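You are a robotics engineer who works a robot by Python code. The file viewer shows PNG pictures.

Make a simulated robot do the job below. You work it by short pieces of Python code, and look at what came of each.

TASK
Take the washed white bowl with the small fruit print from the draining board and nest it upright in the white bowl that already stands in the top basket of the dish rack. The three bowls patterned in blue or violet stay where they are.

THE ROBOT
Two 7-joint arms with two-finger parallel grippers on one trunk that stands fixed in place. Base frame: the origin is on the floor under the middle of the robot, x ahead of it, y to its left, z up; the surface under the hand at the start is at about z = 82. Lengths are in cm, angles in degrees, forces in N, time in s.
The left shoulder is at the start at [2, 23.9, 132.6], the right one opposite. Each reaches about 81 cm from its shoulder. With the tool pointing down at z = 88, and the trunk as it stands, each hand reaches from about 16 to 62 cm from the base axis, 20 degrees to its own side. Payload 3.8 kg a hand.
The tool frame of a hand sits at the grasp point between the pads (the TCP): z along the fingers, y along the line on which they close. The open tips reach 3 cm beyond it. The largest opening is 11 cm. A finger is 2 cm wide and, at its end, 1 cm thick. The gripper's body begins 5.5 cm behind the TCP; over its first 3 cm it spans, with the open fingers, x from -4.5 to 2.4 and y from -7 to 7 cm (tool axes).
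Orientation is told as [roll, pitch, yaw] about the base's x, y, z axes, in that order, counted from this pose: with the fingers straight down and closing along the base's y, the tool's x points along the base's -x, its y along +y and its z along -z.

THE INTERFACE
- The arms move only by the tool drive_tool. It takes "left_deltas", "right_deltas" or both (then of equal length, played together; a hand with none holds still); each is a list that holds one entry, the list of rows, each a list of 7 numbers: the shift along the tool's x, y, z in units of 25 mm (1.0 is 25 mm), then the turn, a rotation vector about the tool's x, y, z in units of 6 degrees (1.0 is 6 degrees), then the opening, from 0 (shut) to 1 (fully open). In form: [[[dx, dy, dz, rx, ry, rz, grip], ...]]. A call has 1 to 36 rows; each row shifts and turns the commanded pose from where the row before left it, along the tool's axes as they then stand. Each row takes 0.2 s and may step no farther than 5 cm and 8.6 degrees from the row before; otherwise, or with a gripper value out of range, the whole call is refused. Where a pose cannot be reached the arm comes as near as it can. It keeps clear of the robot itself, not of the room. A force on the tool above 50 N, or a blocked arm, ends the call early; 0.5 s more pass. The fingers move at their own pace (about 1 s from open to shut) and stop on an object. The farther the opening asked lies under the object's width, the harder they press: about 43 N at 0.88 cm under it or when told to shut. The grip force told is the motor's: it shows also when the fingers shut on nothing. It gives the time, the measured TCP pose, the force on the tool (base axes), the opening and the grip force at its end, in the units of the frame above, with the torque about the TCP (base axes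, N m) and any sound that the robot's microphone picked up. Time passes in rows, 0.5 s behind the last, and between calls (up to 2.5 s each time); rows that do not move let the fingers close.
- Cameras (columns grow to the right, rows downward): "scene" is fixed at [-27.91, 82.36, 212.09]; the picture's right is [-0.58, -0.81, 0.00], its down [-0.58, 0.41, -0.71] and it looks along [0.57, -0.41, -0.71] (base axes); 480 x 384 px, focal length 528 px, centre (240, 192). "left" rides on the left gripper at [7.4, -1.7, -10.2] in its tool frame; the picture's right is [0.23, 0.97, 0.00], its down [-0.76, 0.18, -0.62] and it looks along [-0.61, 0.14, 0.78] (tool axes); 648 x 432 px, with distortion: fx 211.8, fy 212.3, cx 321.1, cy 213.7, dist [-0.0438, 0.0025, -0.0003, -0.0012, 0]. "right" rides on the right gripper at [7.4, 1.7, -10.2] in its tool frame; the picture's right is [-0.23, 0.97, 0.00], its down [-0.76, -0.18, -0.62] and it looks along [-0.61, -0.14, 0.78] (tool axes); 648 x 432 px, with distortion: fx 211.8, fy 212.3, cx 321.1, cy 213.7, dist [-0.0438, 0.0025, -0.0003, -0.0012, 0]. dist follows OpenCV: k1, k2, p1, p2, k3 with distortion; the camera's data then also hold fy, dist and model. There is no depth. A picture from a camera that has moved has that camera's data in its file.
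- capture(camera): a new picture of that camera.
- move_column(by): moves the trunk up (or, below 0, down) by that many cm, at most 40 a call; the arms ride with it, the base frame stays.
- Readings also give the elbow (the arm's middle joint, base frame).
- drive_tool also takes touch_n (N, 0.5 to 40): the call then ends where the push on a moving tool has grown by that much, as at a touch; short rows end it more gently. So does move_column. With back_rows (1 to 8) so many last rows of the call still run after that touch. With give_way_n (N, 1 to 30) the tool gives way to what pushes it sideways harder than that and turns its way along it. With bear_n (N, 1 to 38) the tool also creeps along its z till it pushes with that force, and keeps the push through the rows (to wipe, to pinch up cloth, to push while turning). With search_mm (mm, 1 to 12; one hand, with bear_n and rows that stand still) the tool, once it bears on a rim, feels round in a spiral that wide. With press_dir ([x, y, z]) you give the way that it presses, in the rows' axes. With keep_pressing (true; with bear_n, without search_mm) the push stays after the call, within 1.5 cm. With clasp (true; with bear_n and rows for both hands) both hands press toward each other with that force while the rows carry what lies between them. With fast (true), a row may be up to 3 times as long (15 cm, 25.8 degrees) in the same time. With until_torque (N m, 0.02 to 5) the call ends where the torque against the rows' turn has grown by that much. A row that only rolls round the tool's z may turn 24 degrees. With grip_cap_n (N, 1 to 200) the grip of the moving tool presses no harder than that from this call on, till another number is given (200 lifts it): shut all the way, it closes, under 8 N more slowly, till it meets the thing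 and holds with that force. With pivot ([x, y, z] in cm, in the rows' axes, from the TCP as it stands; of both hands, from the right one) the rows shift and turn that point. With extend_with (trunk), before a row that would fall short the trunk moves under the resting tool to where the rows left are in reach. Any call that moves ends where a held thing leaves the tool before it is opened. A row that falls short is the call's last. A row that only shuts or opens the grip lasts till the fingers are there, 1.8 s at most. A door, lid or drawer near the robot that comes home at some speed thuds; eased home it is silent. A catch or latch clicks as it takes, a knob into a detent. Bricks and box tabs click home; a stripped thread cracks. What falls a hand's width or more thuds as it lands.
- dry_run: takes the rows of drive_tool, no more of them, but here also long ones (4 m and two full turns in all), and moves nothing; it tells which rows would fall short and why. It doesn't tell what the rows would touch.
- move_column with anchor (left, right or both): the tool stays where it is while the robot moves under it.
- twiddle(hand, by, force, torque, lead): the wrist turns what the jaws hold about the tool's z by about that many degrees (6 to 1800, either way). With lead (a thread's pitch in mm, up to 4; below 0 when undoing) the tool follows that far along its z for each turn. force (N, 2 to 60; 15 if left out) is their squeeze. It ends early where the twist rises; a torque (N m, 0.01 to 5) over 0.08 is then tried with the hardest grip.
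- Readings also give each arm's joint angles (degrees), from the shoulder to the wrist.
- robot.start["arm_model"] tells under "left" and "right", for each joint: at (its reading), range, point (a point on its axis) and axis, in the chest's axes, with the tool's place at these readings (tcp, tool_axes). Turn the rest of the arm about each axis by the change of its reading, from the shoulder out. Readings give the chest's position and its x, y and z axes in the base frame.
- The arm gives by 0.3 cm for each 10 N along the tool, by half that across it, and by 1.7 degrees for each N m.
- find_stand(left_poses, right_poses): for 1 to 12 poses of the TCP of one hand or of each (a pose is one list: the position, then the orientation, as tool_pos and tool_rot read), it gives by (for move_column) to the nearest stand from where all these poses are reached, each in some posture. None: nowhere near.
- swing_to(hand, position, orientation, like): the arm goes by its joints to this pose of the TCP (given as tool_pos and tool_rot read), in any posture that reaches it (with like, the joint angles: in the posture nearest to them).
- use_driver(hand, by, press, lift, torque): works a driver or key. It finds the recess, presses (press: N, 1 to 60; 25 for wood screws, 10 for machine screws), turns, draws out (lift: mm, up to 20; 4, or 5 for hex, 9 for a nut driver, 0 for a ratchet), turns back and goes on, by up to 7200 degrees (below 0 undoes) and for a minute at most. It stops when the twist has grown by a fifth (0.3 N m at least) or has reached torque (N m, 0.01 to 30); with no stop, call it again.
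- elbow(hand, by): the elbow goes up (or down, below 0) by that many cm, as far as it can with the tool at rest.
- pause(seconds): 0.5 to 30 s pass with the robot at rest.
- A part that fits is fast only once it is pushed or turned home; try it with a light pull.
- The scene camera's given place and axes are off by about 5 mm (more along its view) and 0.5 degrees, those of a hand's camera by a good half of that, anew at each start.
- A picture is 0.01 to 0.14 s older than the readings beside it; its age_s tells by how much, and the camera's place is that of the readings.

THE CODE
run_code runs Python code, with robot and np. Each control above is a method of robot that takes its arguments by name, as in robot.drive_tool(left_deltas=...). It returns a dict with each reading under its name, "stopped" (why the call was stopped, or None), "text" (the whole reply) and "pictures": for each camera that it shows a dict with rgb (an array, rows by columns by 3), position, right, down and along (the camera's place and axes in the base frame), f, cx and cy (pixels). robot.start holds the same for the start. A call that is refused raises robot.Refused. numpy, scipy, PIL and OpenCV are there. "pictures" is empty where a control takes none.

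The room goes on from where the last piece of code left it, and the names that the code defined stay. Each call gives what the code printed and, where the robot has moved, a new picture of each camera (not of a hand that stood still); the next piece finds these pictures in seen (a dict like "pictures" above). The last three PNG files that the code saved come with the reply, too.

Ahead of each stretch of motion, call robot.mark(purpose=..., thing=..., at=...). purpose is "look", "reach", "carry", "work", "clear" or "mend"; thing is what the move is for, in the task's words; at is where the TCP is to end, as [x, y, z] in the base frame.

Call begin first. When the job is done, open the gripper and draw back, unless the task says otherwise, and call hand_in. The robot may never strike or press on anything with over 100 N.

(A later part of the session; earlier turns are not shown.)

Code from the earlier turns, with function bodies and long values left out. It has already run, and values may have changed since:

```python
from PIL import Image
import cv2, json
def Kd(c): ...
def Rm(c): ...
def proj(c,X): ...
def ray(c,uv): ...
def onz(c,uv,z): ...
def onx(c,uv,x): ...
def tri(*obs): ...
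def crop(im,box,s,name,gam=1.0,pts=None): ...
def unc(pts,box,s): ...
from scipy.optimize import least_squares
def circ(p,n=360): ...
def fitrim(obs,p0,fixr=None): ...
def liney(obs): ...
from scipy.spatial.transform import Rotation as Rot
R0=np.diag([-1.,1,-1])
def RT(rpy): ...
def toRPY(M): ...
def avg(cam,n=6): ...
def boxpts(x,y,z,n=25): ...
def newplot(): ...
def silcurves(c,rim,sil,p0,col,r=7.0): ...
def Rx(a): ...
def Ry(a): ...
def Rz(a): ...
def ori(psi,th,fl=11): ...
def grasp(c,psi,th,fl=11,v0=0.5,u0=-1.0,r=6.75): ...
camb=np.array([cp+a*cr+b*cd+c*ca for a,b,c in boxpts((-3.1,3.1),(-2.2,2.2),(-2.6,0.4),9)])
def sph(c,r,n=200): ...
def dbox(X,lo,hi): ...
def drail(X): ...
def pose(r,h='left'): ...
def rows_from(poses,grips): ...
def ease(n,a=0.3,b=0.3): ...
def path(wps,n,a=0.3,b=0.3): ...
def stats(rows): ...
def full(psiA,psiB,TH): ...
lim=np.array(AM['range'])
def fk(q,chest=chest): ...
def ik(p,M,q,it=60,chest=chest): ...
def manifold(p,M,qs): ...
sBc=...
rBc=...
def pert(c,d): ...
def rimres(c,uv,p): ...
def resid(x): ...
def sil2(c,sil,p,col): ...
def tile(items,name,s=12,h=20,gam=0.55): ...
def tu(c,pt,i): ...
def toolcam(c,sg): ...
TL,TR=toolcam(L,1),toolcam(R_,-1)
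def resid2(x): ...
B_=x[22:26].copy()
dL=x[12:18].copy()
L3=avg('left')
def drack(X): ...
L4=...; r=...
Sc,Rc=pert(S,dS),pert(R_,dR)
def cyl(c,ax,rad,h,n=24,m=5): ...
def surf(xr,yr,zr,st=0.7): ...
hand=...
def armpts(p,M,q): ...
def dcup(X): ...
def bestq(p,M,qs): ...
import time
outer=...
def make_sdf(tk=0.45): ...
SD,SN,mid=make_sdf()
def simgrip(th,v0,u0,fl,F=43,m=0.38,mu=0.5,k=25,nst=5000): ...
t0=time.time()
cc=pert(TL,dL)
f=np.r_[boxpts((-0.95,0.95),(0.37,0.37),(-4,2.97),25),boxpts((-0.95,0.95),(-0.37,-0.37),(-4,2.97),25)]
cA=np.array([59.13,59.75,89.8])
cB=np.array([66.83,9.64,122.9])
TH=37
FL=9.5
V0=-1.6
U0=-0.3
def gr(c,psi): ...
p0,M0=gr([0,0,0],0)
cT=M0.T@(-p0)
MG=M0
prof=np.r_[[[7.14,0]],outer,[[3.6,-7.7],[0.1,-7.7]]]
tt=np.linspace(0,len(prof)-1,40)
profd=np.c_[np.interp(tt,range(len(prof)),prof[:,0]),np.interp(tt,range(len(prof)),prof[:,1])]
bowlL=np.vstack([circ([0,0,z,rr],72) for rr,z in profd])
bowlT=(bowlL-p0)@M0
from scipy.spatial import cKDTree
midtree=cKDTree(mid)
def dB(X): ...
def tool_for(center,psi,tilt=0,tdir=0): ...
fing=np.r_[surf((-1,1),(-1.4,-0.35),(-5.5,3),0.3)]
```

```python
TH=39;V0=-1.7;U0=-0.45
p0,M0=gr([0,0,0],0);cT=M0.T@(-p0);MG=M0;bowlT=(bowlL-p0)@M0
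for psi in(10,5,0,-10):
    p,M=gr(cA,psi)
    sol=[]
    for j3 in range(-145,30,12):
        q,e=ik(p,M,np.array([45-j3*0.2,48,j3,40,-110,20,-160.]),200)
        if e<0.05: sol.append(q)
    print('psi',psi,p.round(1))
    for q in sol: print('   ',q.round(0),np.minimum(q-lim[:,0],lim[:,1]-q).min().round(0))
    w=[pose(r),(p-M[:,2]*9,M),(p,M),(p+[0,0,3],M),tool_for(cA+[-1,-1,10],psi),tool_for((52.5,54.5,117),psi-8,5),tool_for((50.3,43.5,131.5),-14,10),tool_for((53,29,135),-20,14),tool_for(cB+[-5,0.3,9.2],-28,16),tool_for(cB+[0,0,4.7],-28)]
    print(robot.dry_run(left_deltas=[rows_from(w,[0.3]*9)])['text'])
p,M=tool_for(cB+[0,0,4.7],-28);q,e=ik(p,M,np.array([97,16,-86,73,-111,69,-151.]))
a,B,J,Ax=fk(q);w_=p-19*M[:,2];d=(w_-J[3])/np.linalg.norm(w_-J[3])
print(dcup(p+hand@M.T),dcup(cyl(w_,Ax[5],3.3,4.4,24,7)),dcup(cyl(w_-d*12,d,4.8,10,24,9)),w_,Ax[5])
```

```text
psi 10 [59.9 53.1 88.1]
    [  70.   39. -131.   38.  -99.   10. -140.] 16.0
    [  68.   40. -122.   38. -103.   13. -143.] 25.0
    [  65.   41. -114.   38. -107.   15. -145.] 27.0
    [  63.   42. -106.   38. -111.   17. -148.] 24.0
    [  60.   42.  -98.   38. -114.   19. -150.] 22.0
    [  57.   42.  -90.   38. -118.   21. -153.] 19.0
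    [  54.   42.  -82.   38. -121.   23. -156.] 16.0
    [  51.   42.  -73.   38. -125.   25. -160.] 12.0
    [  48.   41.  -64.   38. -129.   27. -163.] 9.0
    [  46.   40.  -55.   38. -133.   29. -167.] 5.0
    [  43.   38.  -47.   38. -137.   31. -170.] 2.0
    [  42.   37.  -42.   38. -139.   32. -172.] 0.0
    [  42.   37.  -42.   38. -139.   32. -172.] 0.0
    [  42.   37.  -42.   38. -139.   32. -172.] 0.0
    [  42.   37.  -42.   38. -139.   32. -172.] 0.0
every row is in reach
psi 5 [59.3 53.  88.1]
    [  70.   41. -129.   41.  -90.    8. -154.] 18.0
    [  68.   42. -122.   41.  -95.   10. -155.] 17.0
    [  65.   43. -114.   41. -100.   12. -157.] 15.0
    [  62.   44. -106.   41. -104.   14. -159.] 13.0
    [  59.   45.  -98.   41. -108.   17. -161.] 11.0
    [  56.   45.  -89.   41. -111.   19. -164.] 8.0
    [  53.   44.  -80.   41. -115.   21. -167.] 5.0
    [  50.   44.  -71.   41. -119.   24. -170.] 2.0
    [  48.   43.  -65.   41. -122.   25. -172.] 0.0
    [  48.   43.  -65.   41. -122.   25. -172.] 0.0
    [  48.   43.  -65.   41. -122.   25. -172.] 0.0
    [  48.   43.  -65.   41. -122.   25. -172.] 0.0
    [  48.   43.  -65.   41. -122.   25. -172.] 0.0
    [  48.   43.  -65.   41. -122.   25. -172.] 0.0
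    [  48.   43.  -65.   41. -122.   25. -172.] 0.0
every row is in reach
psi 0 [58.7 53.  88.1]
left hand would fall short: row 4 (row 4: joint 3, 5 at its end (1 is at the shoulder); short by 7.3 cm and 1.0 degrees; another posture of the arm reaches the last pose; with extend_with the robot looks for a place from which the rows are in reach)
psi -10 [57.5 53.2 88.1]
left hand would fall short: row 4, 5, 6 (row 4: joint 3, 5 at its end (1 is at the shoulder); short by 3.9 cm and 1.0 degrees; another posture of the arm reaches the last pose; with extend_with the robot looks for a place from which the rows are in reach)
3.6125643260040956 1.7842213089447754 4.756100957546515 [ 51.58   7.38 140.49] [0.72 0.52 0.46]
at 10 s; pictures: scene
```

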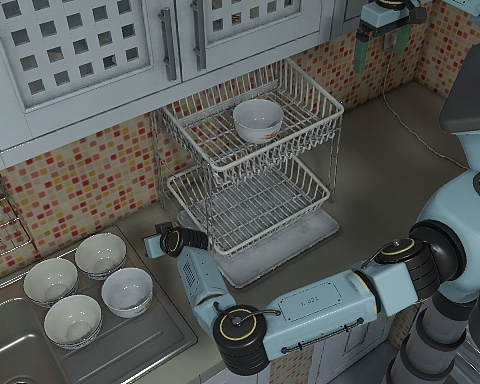

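```python
def gr(c,psi): return grasp(c,psi,TH,FL,V0,U0,6.78)
p0,M0=gr([0,0,0],0);cT=M0.T@(-p0);MG=M0;bowlT=(bowlL-p0)@M0
PSA=12
pg,Mg=gr(cA,PSA)
pc,Mc=pose(r)
ps=path([(pc,Mc),(pg-Mg[:,2]*9+[0.6,0.3,1.0],Mg),(pg-Mg[:,2]*4.5+[0.2,0.1,0.2],Mg),(pg,Mg)],14,0.3,0.5)
gs=np.r_[0.15,0.3,[0.36]*8,0.34,0.32,0.3,0.3]
rows=rows_from(ps,gs);print(stats(rows))
def dA(X):
    Y=X-cA;return midtree.query(np.c_[np.hypot(Y[:,0],Y[:,1]),Y[:,2]])[0].min()-0.225
for (p,M),g_ in zip(ps[1:],gs):
    h=g_*5.5
    F_=np.r_[surf((-1,1),(h,h+1.4),(-5.5,3),0.4),surf((-1,1),(-h-1.4,-h),(-5.5,3),0.4)]
    print(p.round(1),round(dA(p+F_@M.T),2),round(dA(p+hand@M.T),1),end=' | ')
t=robot.dry_run(left_deltas=[rows])['text'];print(t)
if 'every row' in t:
    robot.mark(purpose='mend',thing='white bowl with the fruit print',at=[float(v) for v in pg.round(1)])
    r=robot.drive_tool(left_deltas=[rows]);print(r['text']);print(pg,toRPY(Mg))
    L5=avg('left')
    crop(L5['rgb'],(250,60,600,290),3,'a.png',0.6,proj(pert(L5,dL),circ([*cA,7.0],90)))
```

```text
(14, np.float64(2.31), np.float64(3.98))
[ 53.9  50.9 108.8] 16.48 21.9 | [ 53.9  50.8 107.6] 15.32 21.0 | [ 53.9  50.8 105.9] 13.6 19.5 | [ 53.9  50.8 103.8] 11.5 17.8 | [ 54.   50.8 101.6] 9.26 15.9 | [54.3 50.9 99.4] 7.03 14.0 | [54.9 51.1 97.2] 4.82 11.9 | [55.8 51.5 95.1] 2.75 9.6 | [56.8 51.9 93.1] 1.46 7.3 | [57.8 52.4 91.4] 1.27 5.3 | [58.8 52.7 90. ] 1.09 3.7 | [59.5 53.  89. ] 0.94 2.5 | [59.9 53.2 88.3] 0.81 1.7 | [60.  53.3 88.1] 0.8 1.5 | every row is in reach
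t: 13.2
left_tool_pos: [59.88, 53.21, 87.94]
left_tool_rot: [12.4, -38.5, 4.1]
left_ft_force: [1.1, 0.3, -0.5]
left_ft_torque: [0.02, 0.01, 0.02]
left_grip_width: 3.28
left_grip_force: 0.2
left_joint angles: [49.7, 39.9, -66.7, 36.1, -129.7, 26.7, -159.5]
left_elbow: [22.88, 42.34, 116.63]
right_tool_pos: [35.65, 1.38, 154.84]
right_tool_rot: [-0.1, 0.0, 0.1]
right_ft_force: [-0.1, 0.4, 0.4]
right_ft_torque: [0.03, -0.04, -0.02]
right_grip_width: 11.0
right_grip_force: 0.0
right_joint angles: [146.5, -2.5, -103.3, 49.5, 144.5, -114.6, 57.7]
right_elbow: [20.05, -19.65, 159.18]
left joints allow a turn about the tool's z of: [20.0, -360.0]
trunk travel left (down, up): [-42.4, 14.6]
chest position: [0.06, -0.08, 132.75]
chest axes: [[1.0, 0.0, -0.0001], [0.0, 1.0, 0.0], [0.0001, 0.0, 1.0]]
[60.04 53.3  88.12] [ 12.15 -38.37   4.39]
at 13 s; pictures: scene, left, a.png
```

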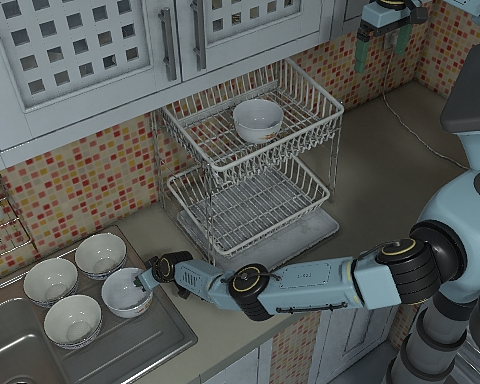

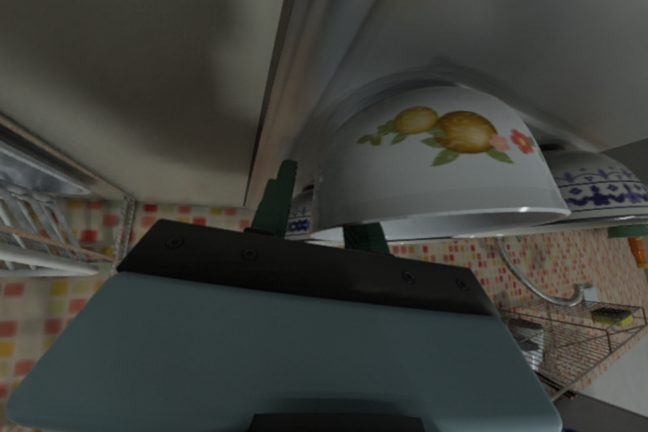

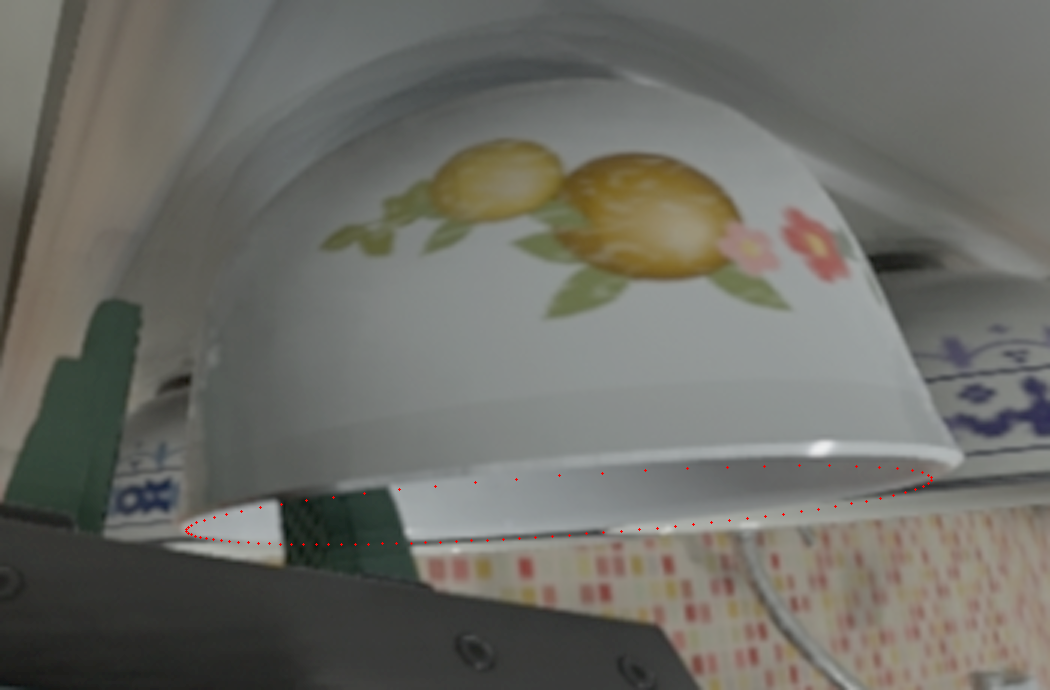

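```python
r1=robot.drive_tool(left_deltas=[[[0,0,0,0,0,0,0.0]]]);print(r1['text'])
L6=r1['pictures']['left']
robot.mark(purpose='carry',thing='white bowl with the fruit print',at=[float(v) for v in tool_for(cB+[0,0,4.7],-28)[0].round(1)])
p,M=pose(r1)
ps=path([(p,M),(p+[0,0,2.0],M)],5,0.5,0.5)
r=robot.drive_tool(left_deltas=[rows_from(ps,[0]*5)]);print(r['text'])
L7=avg('left')
crop(L6['rgb'],(250,60,600,290),3,'a.png',0.6)
crop(L7['rgb'],(250,60,600,290),3,'b.png',0.6)
```

```text
t: 14.0
left_tool_pos: [59.88, 53.26, 87.99]
left_tool_rot: [12.8, -38.3, 3.9]
left_ft_force: [-0.3, 1.9, 2.3]
left_mean force: [0.28, 0.6, 1.21]
left_ft_torque: [0.18, 0.1, -0.07]
left_grip_width: 0.76
left_grip_force: 42.7
left_joint angles: [49.8, 39.9, -66.8, 36.1, -129.8, 26.9, -159.6]
left_elbow: [22.91, 42.36, 116.75]
right_tool_pos: [35.64, 1.39, 154.84]
right_tool_rot: [-0.1, 0.0, 0.1]
right_ft_force: [-0.3, 1.1, -0.5]
right_mean force: [0.03, -0.13, -0.16]
right_ft_torque: [-0.01, -0.02, 0.04]
right_grip_width: 11.0
right_grip_force: 0.0
right_joint angles: [146.5, -2.5, -103.3, 49.5, 144.5, -114.6, 57.7]
right_elbow: [20.05, -19.65, 159.18]
left joints allow a turn about the tool's z of: [20.0, -360.0]
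trunk travel left (down, up): [-42.4, 14.6]
chest position: [0.05, -0.07, 132.75]
chest axes: [[1.0, 0.0, 0.0], [0.0, 1.0, 0.0], [0.0, 0.0, 1.0]]
Traceback (most recent call last):
  File "code32", line 3, in <module>
    L6=r1['pictures']['left']
       ~~~~~~~~~~~~~~^^^^^^^^
KeyError: 'left'
at 14 s; pictures: scene, left
```

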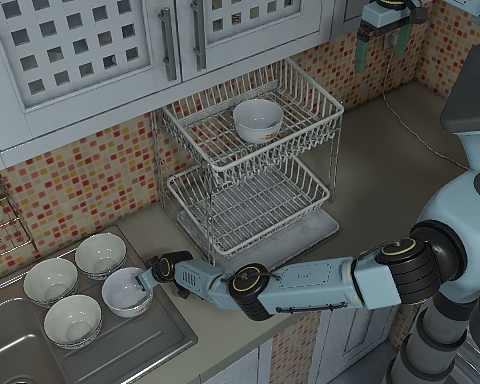

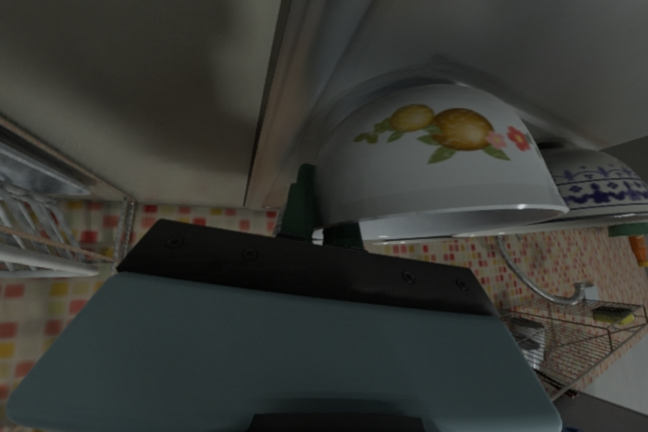

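```python
L6=seen['left']
robot.mark(purpose='carry',thing='white bowl with the fruit print',at=[float(v) for v in tool_for(cB+[0,0,4.7],-28)[0].round(1)])
p,M=pose(r1);pG,MG1=p.copy(),M.copy()
ps=path([(p,M),(p+[0,0,2.0],M)],5,0.5,0.5)
r=robot.drive_tool(left_deltas=[rows_from(ps,[0]*5)]);print(r['text'])
L7=avg('left',2)
crop(L6['rgb'],(250,60,600,290),3,'a.png',0.6)
crop(L7['rgb'],(250,60,600,290),3,'b.png',0.6)
```

```text
t: 15.5
left_tool_pos: [59.88, 53.14, 90.05]
left_tool_rot: [12.0, -38.5, 4.5]
left_ft_force: [0.0, -0.2, -3.1]
left_ft_torque: [-0.18, -0.04, -0.01]
left_grip_width: 0.76
left_grip_force: 43.1
left_joint angles: [50.0, 43.9, -66.7, 43.7, -132.1, 30.4, -155.3]
left_elbow: [21.84, 44.41, 117.51]
right_tool_pos: [35.68, 1.42, 154.83]
right_tool_rot: [-0.1, 0.0, 0.1]
right_ft_force: [-0.4, 0.4, 1.9]
right_ft_torque: [-0.01, 0.0, 0.0]
right_grip_width: 11.0
right_grip_force: 0.0
right_joint angles: [146.5, -2.5, -103.3, 49.5, 144.5, -114.7, 57.7]
right_elbow: [20.05, -19.65, 159.18]
left joints allow a turn about the tool's z of: [20.0, -360.0]
trunk travel left (down, up): [-42.4, 14.6]
chest position: [0.08, -0.04, 132.75]
chest axes: [[1.0, 0.0, -0.0002], [0.0, 1.0, -0.0002], [0.0002, 0.0002, 1.0]]
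at 15 s; pictures: scene, left, a.png, b.png
```

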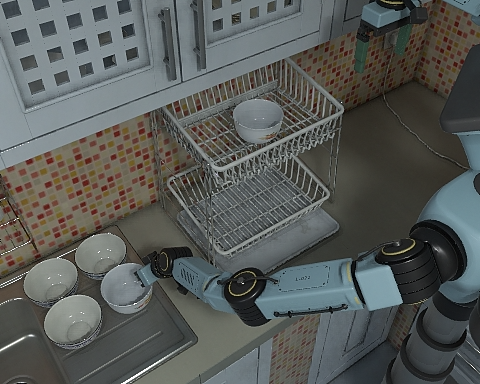

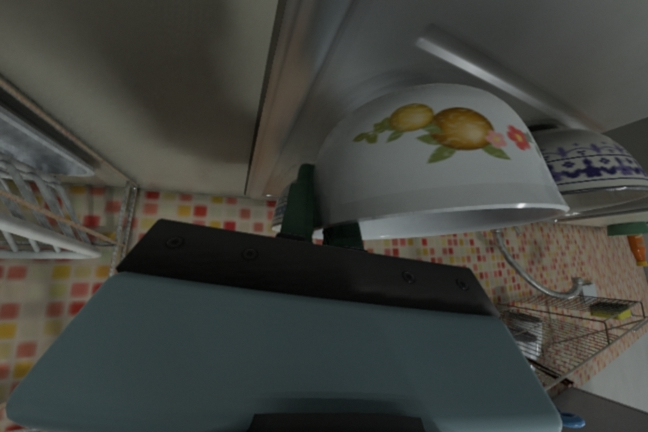

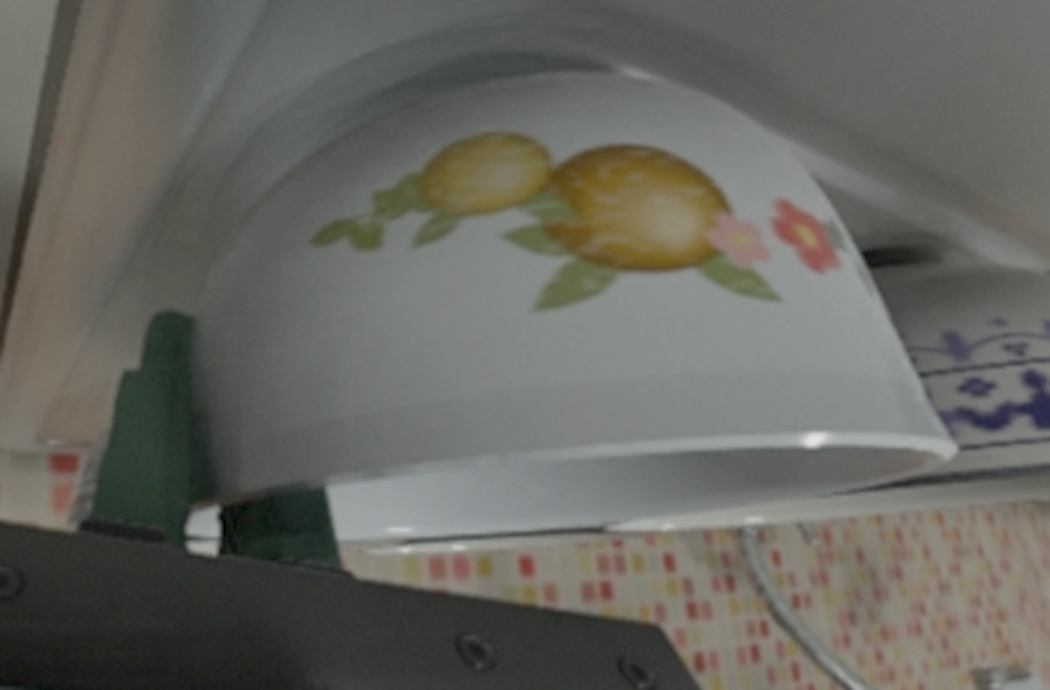

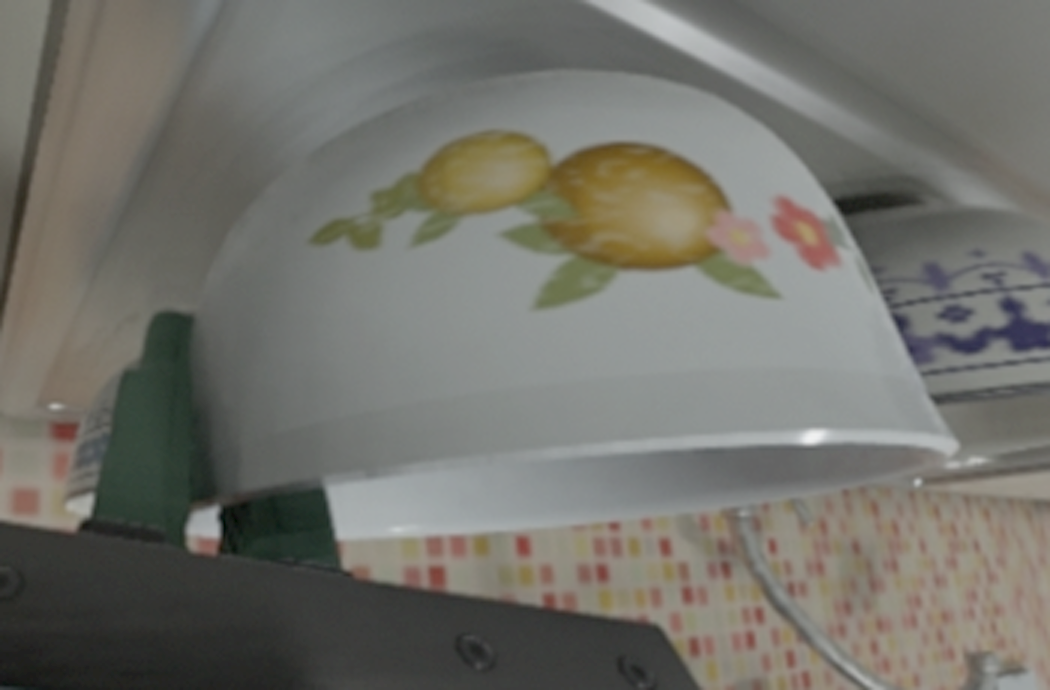

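```python
r=robot.pause(seconds=2);print({k:r[k] for k in r if k.startswith('left') or k=='t'})
L8=avg('left',4)
def shift(a,b,box=(355,98,535,168)):
    x0,y0,x1,y1=box
    A=cv2.cvtColor(a,cv2.COLOR_RGB2Lab)[y0:y1,x0:x1,2].astype(np.float32);B=cv2.cvtColor(b,cv2.COLOR_RGB2Lab)[y0:y1,x0:x1,2].astype(np.float32)
    W=np.eye(2,3,dtype=np.float32);cc,W=cv2.findTransformECC(A,B,W,cv2.MOTION_EUCLIDEAN);return round(cc,3),W[:,2],round(np.degrees(W[1,0]),2)
print(shift(L6['rgb'],L7['rgb']),shift(L7['rgb'],L8['rgb']))
crop(L8['rgb'],(300,170,580,260),4.5,'a.png',0.6)
```

```text
{'t': 17.5, 'left_tool_pos': [59.88, 53.13, 90.08], 'left_tool_rot': [12.1, -38.5, 4.5], 'left_ft_force': [-0.2, -0.1, -2.1], 'left_mean force': [-0.07, -0.02, -2.85], 'left_ft_torque': [-0.18, -0.01, -0.01], 'left_grip_width': 0.76, 'left_grip_force': 43.3, 'left_joint angles': [50.0, 43.9, -66.7, 43.8, -132.1, 30.4, -155.3], 'left_elbow': [21.84, 44.41, 117.51]}
(0.929, array([-0.45, -0.4 ], dtype=float32), np.float32(-0.27)) (0.988, array([-0.07, -0.01], dtype=float32), np.float32(-0.05))
at 17 s; pictures: scene, a.png
```

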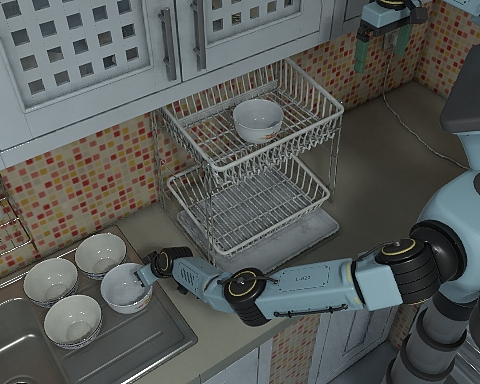

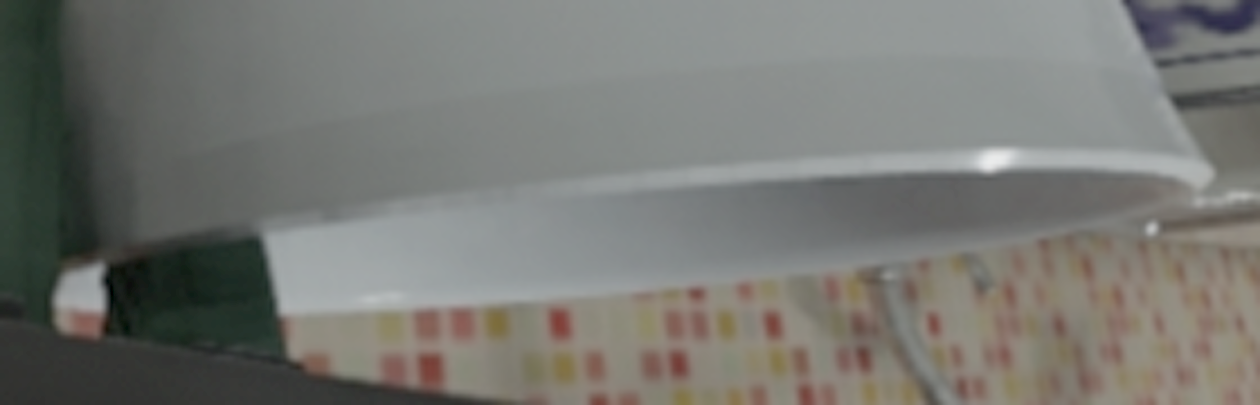

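```python
h8=unc([(110,258),(200,234),(300,215),(500,193),(700,172),(850,163),(995,160),(1120,162),(1190,170),(1201,181),(1170,205),(1080,228),(900,260),(700,282),(500,294),(380,298),(290,304)],(300,170),4.5)
p,M=pose(r)
def camat(p,M):
    c=dict(pert(TL,dL));c['position']=p+M@c['position']
    for k in('right','down','along'): c[k]=M@c[k]
    return c
c8=camat(p,M)
def rr2(c,uv,v):
    C=proj(c,circ(v,1440));d=np.linalg.norm(uv[:,None]-C[None],axis=2);i=d.argmin(1)
    T=np.roll(C,-1,0)-np.roll(C,1,0);T/=np.linalg.norm(T,axis=1)[:,None];e=uv-C[i];return e[:,0]*T[i,1]-e[:,1]*T[i,0]
s=least_squares(lambda v:np.r_[rr2(c8,h8,v)/0.6,(v[3]-6.95)/0.03],[58.9,59.7,91.6,6.95,0,0]);print(s.x,np.degrees(s.x[4:]),s.fun.round(1))
crop(L8['rgb'],(290,70,590,260),4,'a.png',0.6,proj(c8,circ(s.x,90)))
v=s.x;nb=np.array([-v[4],-v[5],1]);nb/=np.linalg.norm(nb)
cT=M.T@(v[:3]+0.2*nb-p)
ax=np.cross(nb,[0,0,1]);Rl=Rot.from_rotvec(ax).as_matrix()
MG=Rz(-PSA)@Rl@M
bowlT=cT+bowlL@MG
print(cT,toRPY(MG))
```

```text
[58.85 60.11 91.52  6.95 -0.   -0.01] [-0.07 -0.56] [ 0.1 -0.1 -0.6  0.8 -0.2 -0.1  0.4  0.1 -1.   0.4 -0.   0.2 -0.6 -0.5  0.5  0.9 -0.8 -0. ]
[-0.65  7.22 -0.07] [ 12.81 -38.62  -7.94]
at 17 s; pictures: a.png
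```

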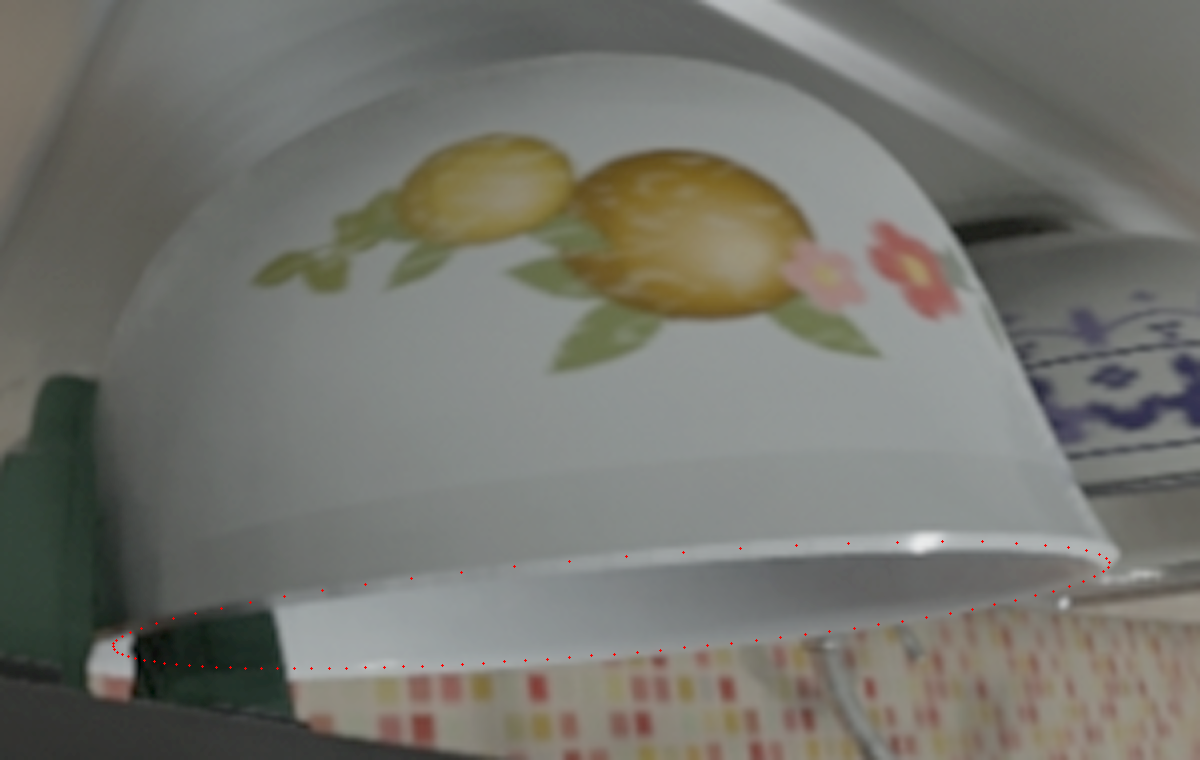

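```python
p,M=pose(r)
wp=[(p,M),tool_for((57.8,59.4,100),9,1),tool_for((52.5,54.5,117),0,5),tool_for((50.3,43.5,131.3),-12,10),tool_for((53,29,134.6),-20,13)]
ps=path(wp,28,0.33,0.3)
rows=rows_from(ps,[0]*28);print(stats(rows))
q=np.array(r['left_joint angles']);mn=[]
for p_,M_ in ps:
    q,e=ik(p_,M_,q);mn.append((drack(p_+bowlT@M_.T),dcup(armpts(p_,M_,q)),drack(p_+camb@M_.T),drack(armpts(p_,M_,q))))
print(np.min(mn,0),q)
w2=[ps[-1],tool_for(cB+[-8,3,10],-27,15),tool_for(cB+[-3.2,0,8.5],-28,15),tool_for(cB+[0,0,4.7],-28)]
t=robot.dry_run(left_deltas=[rows+rows_from(w2,[0]*3)])['text'];print(t)
if 'every row' in t and np.min(mn)>2.5:
    r=robot.drive_tool(left_deltas=[rows]);print(r['text']);print(ps[-1][0],toRPY(ps[-1][1]))
    L9=avg('left',4);S9=avg('scene',4);R9=avg('right',4)
    print(shift(L8['rgb'],L9['rgb']))
    crop(L9['rgb'],(170,60,380,230),5,'a.png',0.7,proj(camat(*pose(r)),circ(B_,90)))
    Image.fromarray(R9['rgb']).save('b.png')
```

```text
(28, np.float64(2.92), np.float64(2.05))
[ 3.42  9.74 12.85  8.25] [  79.3    52.86  -55.07  122.23 -126.76   86.06 -144.1 ]
every row is in reach
t: 23.3
left_tool_pos: [50.64, 22.54, 132.19]
left_tool_rot: [22.1, -49.2, -34.3]
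left_ft_force: [-0.2, 0.5, -2.9]
left_ft_torque: [-0.13, 0.09, -0.02]
left_grip_width: 0.76
left_grip_force: 43.3
left_joint angles: [78.6, 52.4, -54.4, 121.8, -127.0, 86.7, -144.6]
left_elbow: [23.23, 47.92, 130.16]
right_tool_pos: [35.66, 1.41, 154.84]
right_tool_rot: [-0.1, 0.0, 0.1]
right_ft_force: [0.6, 0.6, 0.1]
right_ft_torque: [0.0, 0.01, -0.01]
right_grip_width: 11.0
right_grip_force: 0.0
right_joint angles: [146.5, -2.5, -103.3, 49.5, 144.4, -114.7, 57.7]
right_elbow: [20.05, -19.65, 159.18]
left joints allow a turn about the tool's z of: [30.0, -350.0]
trunk travel left (down, up): [-42.4, 14.6]
chest position: [0.07, -0.05, 132.75]
chest axes: [[1.0, 0.0, -0.0002], [0.0, 1.0, -0.0002], [0.0002, 0.0002, 1.0]]
[ 50.64  22.54 132.3 ] [ 22.2  -49.76 -34.53]
(0.833, array([-0.91,  0.19], dtype=float32), np.float32(-0.22))
at 23 s; pictures: scene, left, a.png, b.png
```

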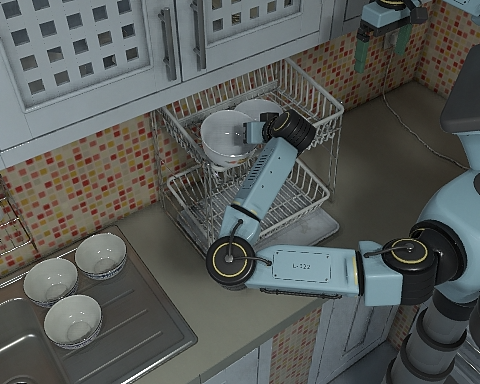

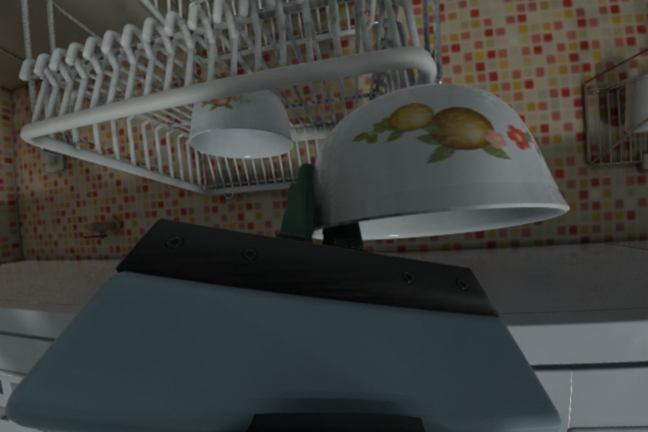

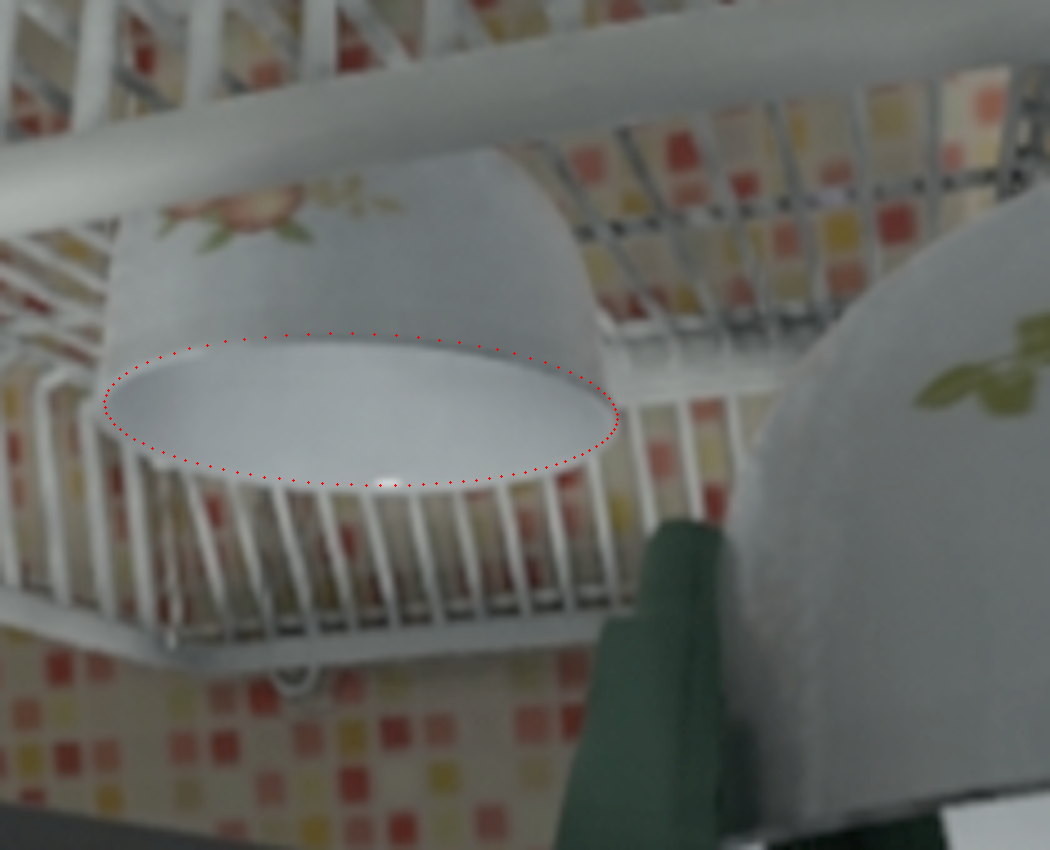

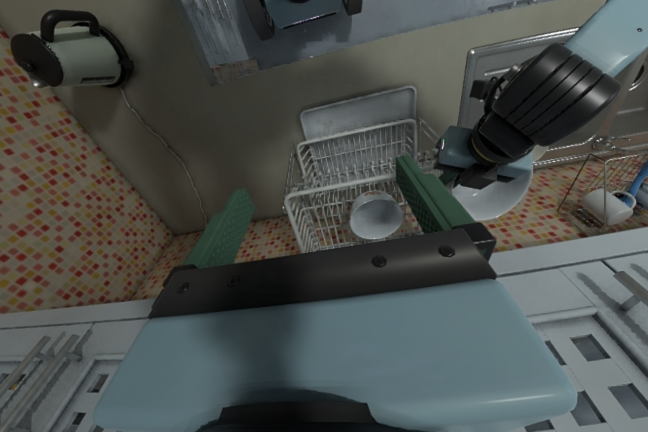

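```python
p,M=pose(r);c9=camat(p,M)
print(c9['position'],pert(L9,dL)['position'])
crop(L9['rgb'],(180,115,305,170),9,'a.png',0.6)
crop(L9['rgb'],(480,230,648,432),5,'b.png',0.6)
crop(L9['rgb'],(0,230,168,432),5,'c.png',0.6)
```

```text
[ 38.01  24.65 132.44] [ 38.06  24.59 132.4 ]
at 23 s; pictures: a.png, b.png, c.png
```

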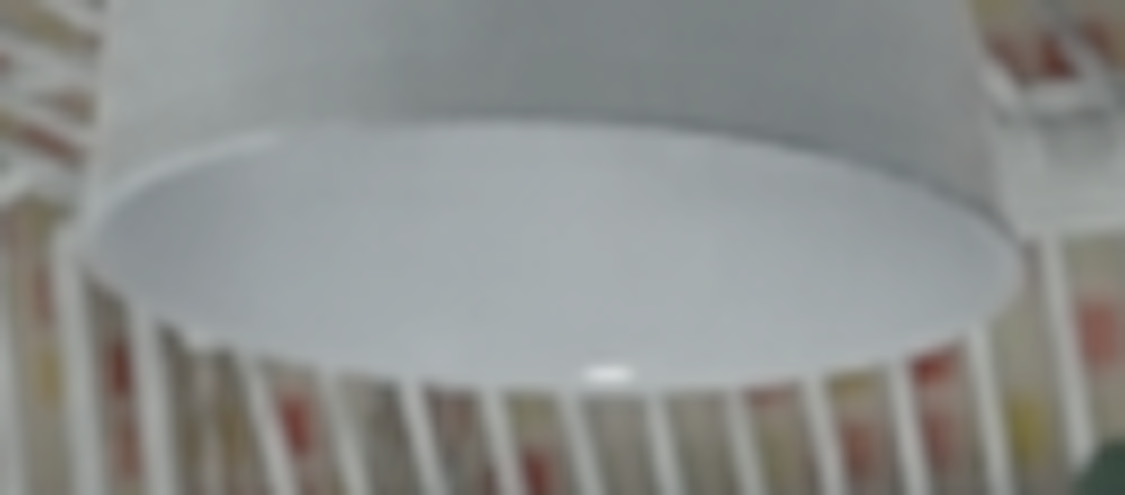

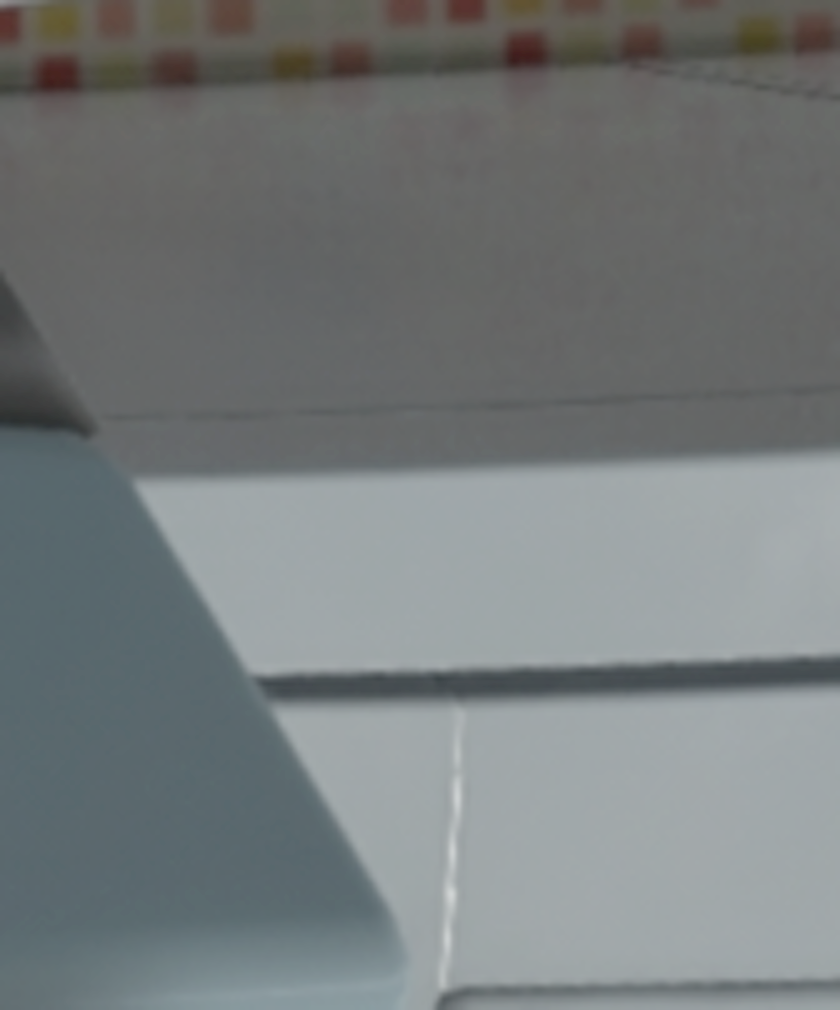

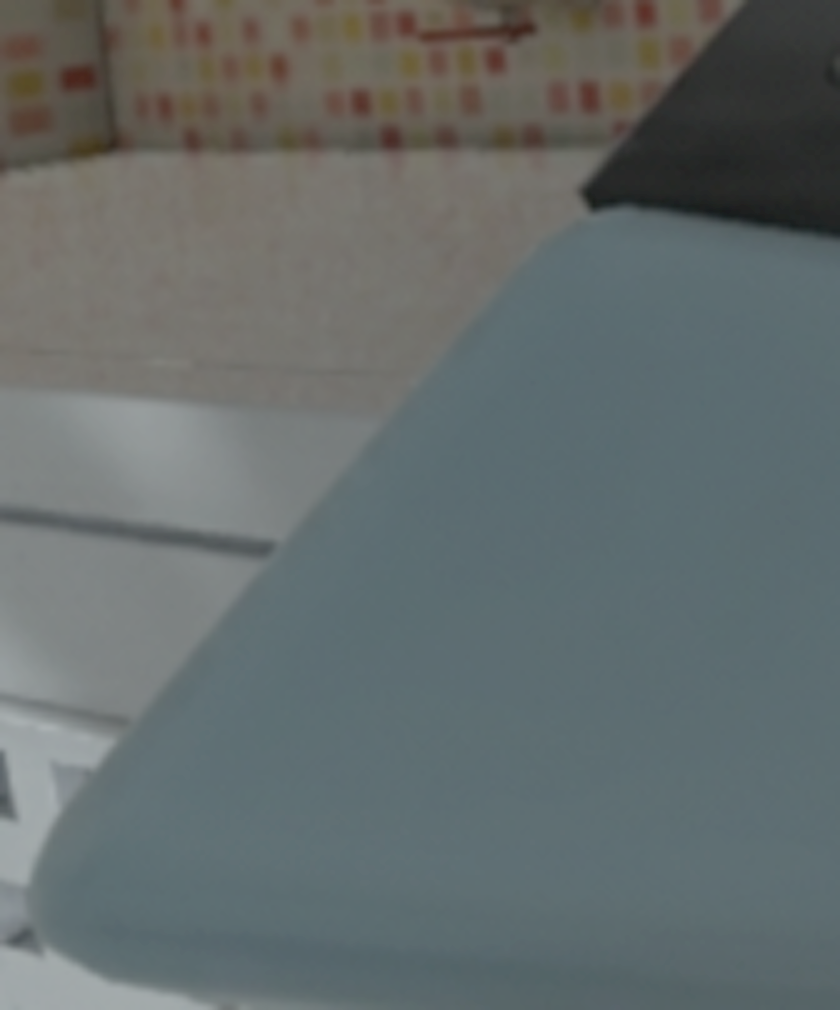

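```python
b9=unc([(80,240),(110,200),(180,165),(260,139),(400,120),(540,115),(680,124),(820,153),(930,193),(1000,235),(1016,265),(985,312),(900,348),(760,374),(608,378),(450,372),(300,354),(190,322),(115,282)],(180,115),9)
def fB(v):
    return np.r_[rr2(c9,b9,v)/0.6,rr2(Sc,sBc,v)/1.0,rr2(Rc,rBc,v)/1.0]
s=least_squares(fB,np.r_[B_,0,0.]);print(s.x,np.degrees(s.x[4:]),s.fun.round(1))
s1=least_squares(lambda v:np.r_[rr2(c9,b9,v)/0.6,(v[3]-6.94)/.02],B_);print(s1.x)
sE=np.r_[unc([(20,419),(380,277)],(0,0),2.5),unc([(20,308),(400,157),(780,10)],(145,50),5)]
rE=np.r_[unc([(370,211),(700,158),(985,108)],(400,200),4),unc([(5,254),(300,227),(610,196)],(0,250),4)]
lE=np.r_[unc([(140,478),(480,466),(830,451)],(480,230),5),unc([(5,388),(370,415)],(0,230),5)]
print('pelmet',liney([(Sc,sE),(Rc,rE),(c9,lE)]))
print('rail',liney([(Rc,unc([(200,603),(600,533),(850,480)],(270,70),5)),(c9,unc([(0,193),(300,128),(600,78),(900,42)],(170,60),5))]))
cB=s.x[:3]+[0,0,0.2]
def dcup(X): return min(dbox(X,(58.4,-200,143.2),(100,200,250)),dbox(X,(58.0,-200,147.5),(100,200,250)),dbox(X,(54.3,32,151),(60,42,175)))
PSB=-28
wp=[(p,M),tool_for(cB+[-10.5,9,10.8],-25,14),tool_for(cB+[-5.6,1.3,9.7],PSB,14),tool_for(cB+[-2.9,0.15,8.7],PSB,12),tool_for(cB+[-1.2,0,7.5],PSB,7),tool_for(cB+[-0.3,0,6.4],PSB,2.5)]
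ps=path(wp,20,0.25,0.55)
rows=rows_from(ps,[0]*20);print(stats(rows))
q=np.array(r['left_joint angles'])
rh=np.array([35.66,1.41,154.84])+np.r_[surf((-1,1),(5.5,7),(-5.5,3)),surf((-1,1),(-7,-5.5),(-5.5,3)),hand]@R0.T
rht=cKDTree(rh)
for p_,M_ in ps+[tool_for(cB+[0,0,4.6],PSB)]:
    q,e=ik(p_,M_,q);X=armpts(p_,M_,q)
    print(p_.round(1),'cup %.1f B %.2f fingB %.1f rail %.1f cam %.1f righthand %.1f'%(dcup(X),dB(p_+bowlT@M_.T),dB(p_+fing@M_.T),drail(p_+bowlT@M_.T),drail(p_+camb@M_.T),rht.query(X)[0].min()),q.round(0))
print(robot.dry_run(left_deltas=[rows])['text'])
```

```text
[ 66.66   9.59 122.77   6.93  -0.01   0.01] [-0.35  0.46] [-1.2  0.6  0.8 -0.  -0.2 -0.7 -0.8  0.2  1.   0.5  0.  -0.1 -0.  -0.1  0.6  0.4 -0.3 -0.   0.1 -0.6 -0.1 -0.  -0.3 -0.2  0.3  0.5  0.6  0.6  0.3  0.1  0.
 -0.2 -0.4 -0.5 -0.5 -0.7  0.3  0.1  0.3 -0.1 -0.1  0.  -0.1 -0.2 -0.   0.4  0.4 -0.  -0.1 -0.6 -0.2 -0.3  0.1  0.4]
[ 66.89   9.44 122.7    6.94]
pelmet (array([ 58.27, 144.17]), array([ 0.08,  0.02,  0.12,  0.13, -0.03, -0.02,  0.05,  0.07, -0.27, -0.14, -0.02,  0.07,  0.06,  0.1 , -0.07, -0.13]))
rail (array([ 54.57, 121.72]), array([-0.16,  0.2 , -0.03, -0.03, -0.1 , -0.03,  0.16]))
(20, np.float64(1.94), np.float64(2.61))
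[ 50.6  22.5 132.2] cup 9.8 B 11.99 fingB 13.0 rail 3.7 cam 16.6 righthand 14.1 [  79.   52.  -54.  122. -127.   87. -145.]
[ 50.7  22.3 132.2] cup 9.7 B 11.74 fingB 12.8 rail 3.7 cam 16.5 righthand 13.9 [  79.   52.  -55.  122. -127.   87. -144.]
[ 50.9  21.5 132.1] cup 9.6 B 11.04 fingB 12.3 rail 3.6 cam 16.4 righthand 13.4 [  79.   51.  -55.  122. -128.   87. -144.]
[ 51.2  20.2 132. ] cup 9.4 B 9.97 fingB 11.5 rail 3.4 cam 16.0 righthand 12.7 [  79.   49.  -56.  121. -129.   88. -144.]
[ 51.6  18.6 131.8] cup 9.2 B 8.64 fingB 10.5 rail 3.5 cam 15.5 righthand 11.7 [  80.   46.  -57.  120. -130.   88. -143.]
[ 52.   16.9 131.7] cup 8.9 B 7.27 fingB 9.5 rail 3.3 cam 14.9 righthand 10.6 [  80.   43.  -58.  119. -132.   88. -143.]
[ 52.5  15.1 131.5] cup 8.5 B 6.08 fingB 8.6 rail 3.0 cam 14.3 righthand 9.5 [  80.   40.  -59.  118. -133.   88. -143.]
[ 53.   13.3 131.4] cup 8.2 B 4.79 fingB 7.7 rail 2.9 cam 13.7 righthand 8.6 [  81.   38.  -60.  116. -134.   88. -142.]
[ 53.6  11.4 131.2] cup 7.8 B 3.86 fingB 7.1 rail 2.8 cam 13.0 righthand 7.7 [  81.   35.  -61.  114. -136.   88. -142.]
[ 54.3   9.6 131.1] cup 7.4 B 3.27 fingB 6.5 rail 2.6 cam 12.2 righthand 7.1 [  82.   32.  -62.  111. -137.   87. -143.]
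[ 55.2   7.9 130.8] cup 6.9 B 2.78 fingB 6.0 rail 2.6 cam 11.3 righthand 7.0 [  82.   29.  -63.  108. -138.   86. -143.]
[ 56.2   6.4 130.6] cup 6.5 B 2.25 fingB 5.5 rail 2.8 cam 10.3 righthand 7.3 [  82.   26.  -64.  105. -139.   85. -144.]
[ 57.4   5.2 130.3] cup 6.0 B 1.63 fingB 5.0 rail 2.8 cam 9.1 righthand 8.1 [  83.   24.  -65.  101. -139.   83. -145.]
[ 58.8   4.4 129.8] cup 5.4 B 1.17 fingB 4.5 rail 3.3 cam 7.8 righthand 8.6 [  83.   22.  -65.   97. -139.   82. -146.]
[ 60.1   3.8 129.4] cup 4.8 B 1.23 fingB 3.9 rail 3.8 cam 6.8 righthand 9.3 [  83.   20.  -66.   93. -139.   80. -148.]
[ 61.1   3.6 128.9] cup 4.1 B 1.10 fingB 3.3 rail 4.3 cam 6.1 righthand 10.1 [  83.   18.  -66.   88. -137.   80. -150.]
[ 61.8   3.6 128.5] cup 3.8 B 1.06 fingB 2.7 rail 4.5 cam 5.8 righthand 10.7 [  84.   17.  -65.   85. -135.   79. -151.]
[ 62.3   3.6 128.1] cup 3.9 B 0.97 fingB 2.2 rail 4.7 cam 5.7 righthand 11.2 [  84.   16.  -65.   82. -133.   80. -153.]
[ 62.5   3.6 127.8] cup 3.4 B 0.92 fingB 1.9 rail 4.7 cam 5.6 righthand 11.5 [  84.   15.  -65.   80. -131.   80. -154.]
[ 62.7   3.6 127.6] cup 3.0 B 0.92 fingB 1.7 rail 4.7 cam 5.5 righthand 11.7 [  84.   15.  -65.   79. -130.   80. -155.]
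[ 62.8   3.6 127.5] cup 2.8 B 0.91 fingB 1.6 rail 4.8 cam 5.5 righthand 11.7 [  84.   15.  -65.   78. -130.   80. -155.]
[ 63.    3.6 125.9] cup 2.3 B 0.34 fingB -0.1 rail 4.4 cam 4.3 righthand 13.0 [  83.   14.  -65.   76. -129.   80. -156.]
every row is in reach
at 23 s; pictures: scene
```

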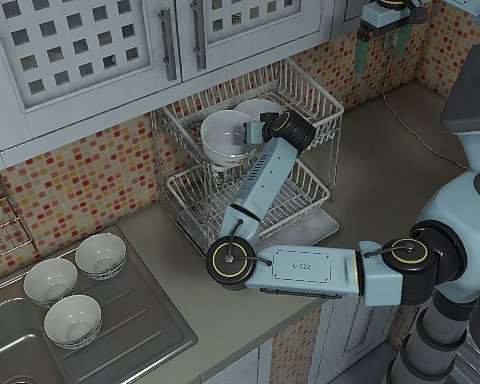

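```python
r=robot.drive_tool(left_deltas=[rows]);print(r['text']);print(ps[-1][0],toRPY(ps[-1][1]))
L10=avg('left',4);S10=avg('scene',4);R10=avg('right',4)
p,M=pose(r);c10=camat(p,M)
print(shift(L8['rgb'],L10['rgb']),'centre',p+M@cT,'axis',(M@MG.T)[:,2])
crop(L10['rgb'],(280,20,600,260),3.5,'a.png',0.6,proj(c10,circ([*(cB-[0,0,.2]),6.93],90)))
crop(R10['rgb'],(300,130,480,270),6,'b.png',0.7)
crop(S10['rgb'],(200,50,340,180),7,'c.png',0.7)
```

```text
t: 27.7
left_tool_pos: [63.11, 3.54, 127.56]
left_tool_rot: [15.1, -41.3, -37.5]
left_ft_force: [0.1, -0.5, -2.5]
left_ft_torque: [-0.16, 0.1, -0.01]
left_grip_width: 0.76
left_grip_force: 42.7
left_joint angles: [85.1, 15.3, -66.2, 77.8, -129.4, 78.5, -154.6]
left_elbow: [33.63, 29.76, 131.16]
right_tool_pos: [35.67, 1.39, 154.84]
right_tool_rot: [-0.1, 0.0, 0.1]
right_ft_force: [-0.2, -0.1, 0.1]
right_ft_torque: [-0.03, 0.0, 0.02]
right_grip_width: 11.0
right_grip_force: 0.0
right_joint angles: [146.5, -2.5, -103.3, 49.5, 144.4, -114.7, 57.7]
right_elbow: [20.05, -19.65, 159.18]
left joints allow a turn about the tool's z of: [20.0, -350.0]
trunk travel left (down, up): [-42.4, 14.6]
chest position: [0.08, -0.07, 132.75]
chest axes: [[1.0, 0.0, -0.0002], [0.0, 1.0, 0.0], [0.0002, 0.0, 1.0]]
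[ 62.75   3.59 127.5 ] [ 14.75 -40.62 -37.18]
(0.916, array([-0.1 , -0.02], dtype=float32), np.float32(-0.1)) centre [ 66.71   9.54 129.45] axis [-0.06  0.    1.  ]
at 28 s; pictures: scene, left, a.png, b.png, c.png
```

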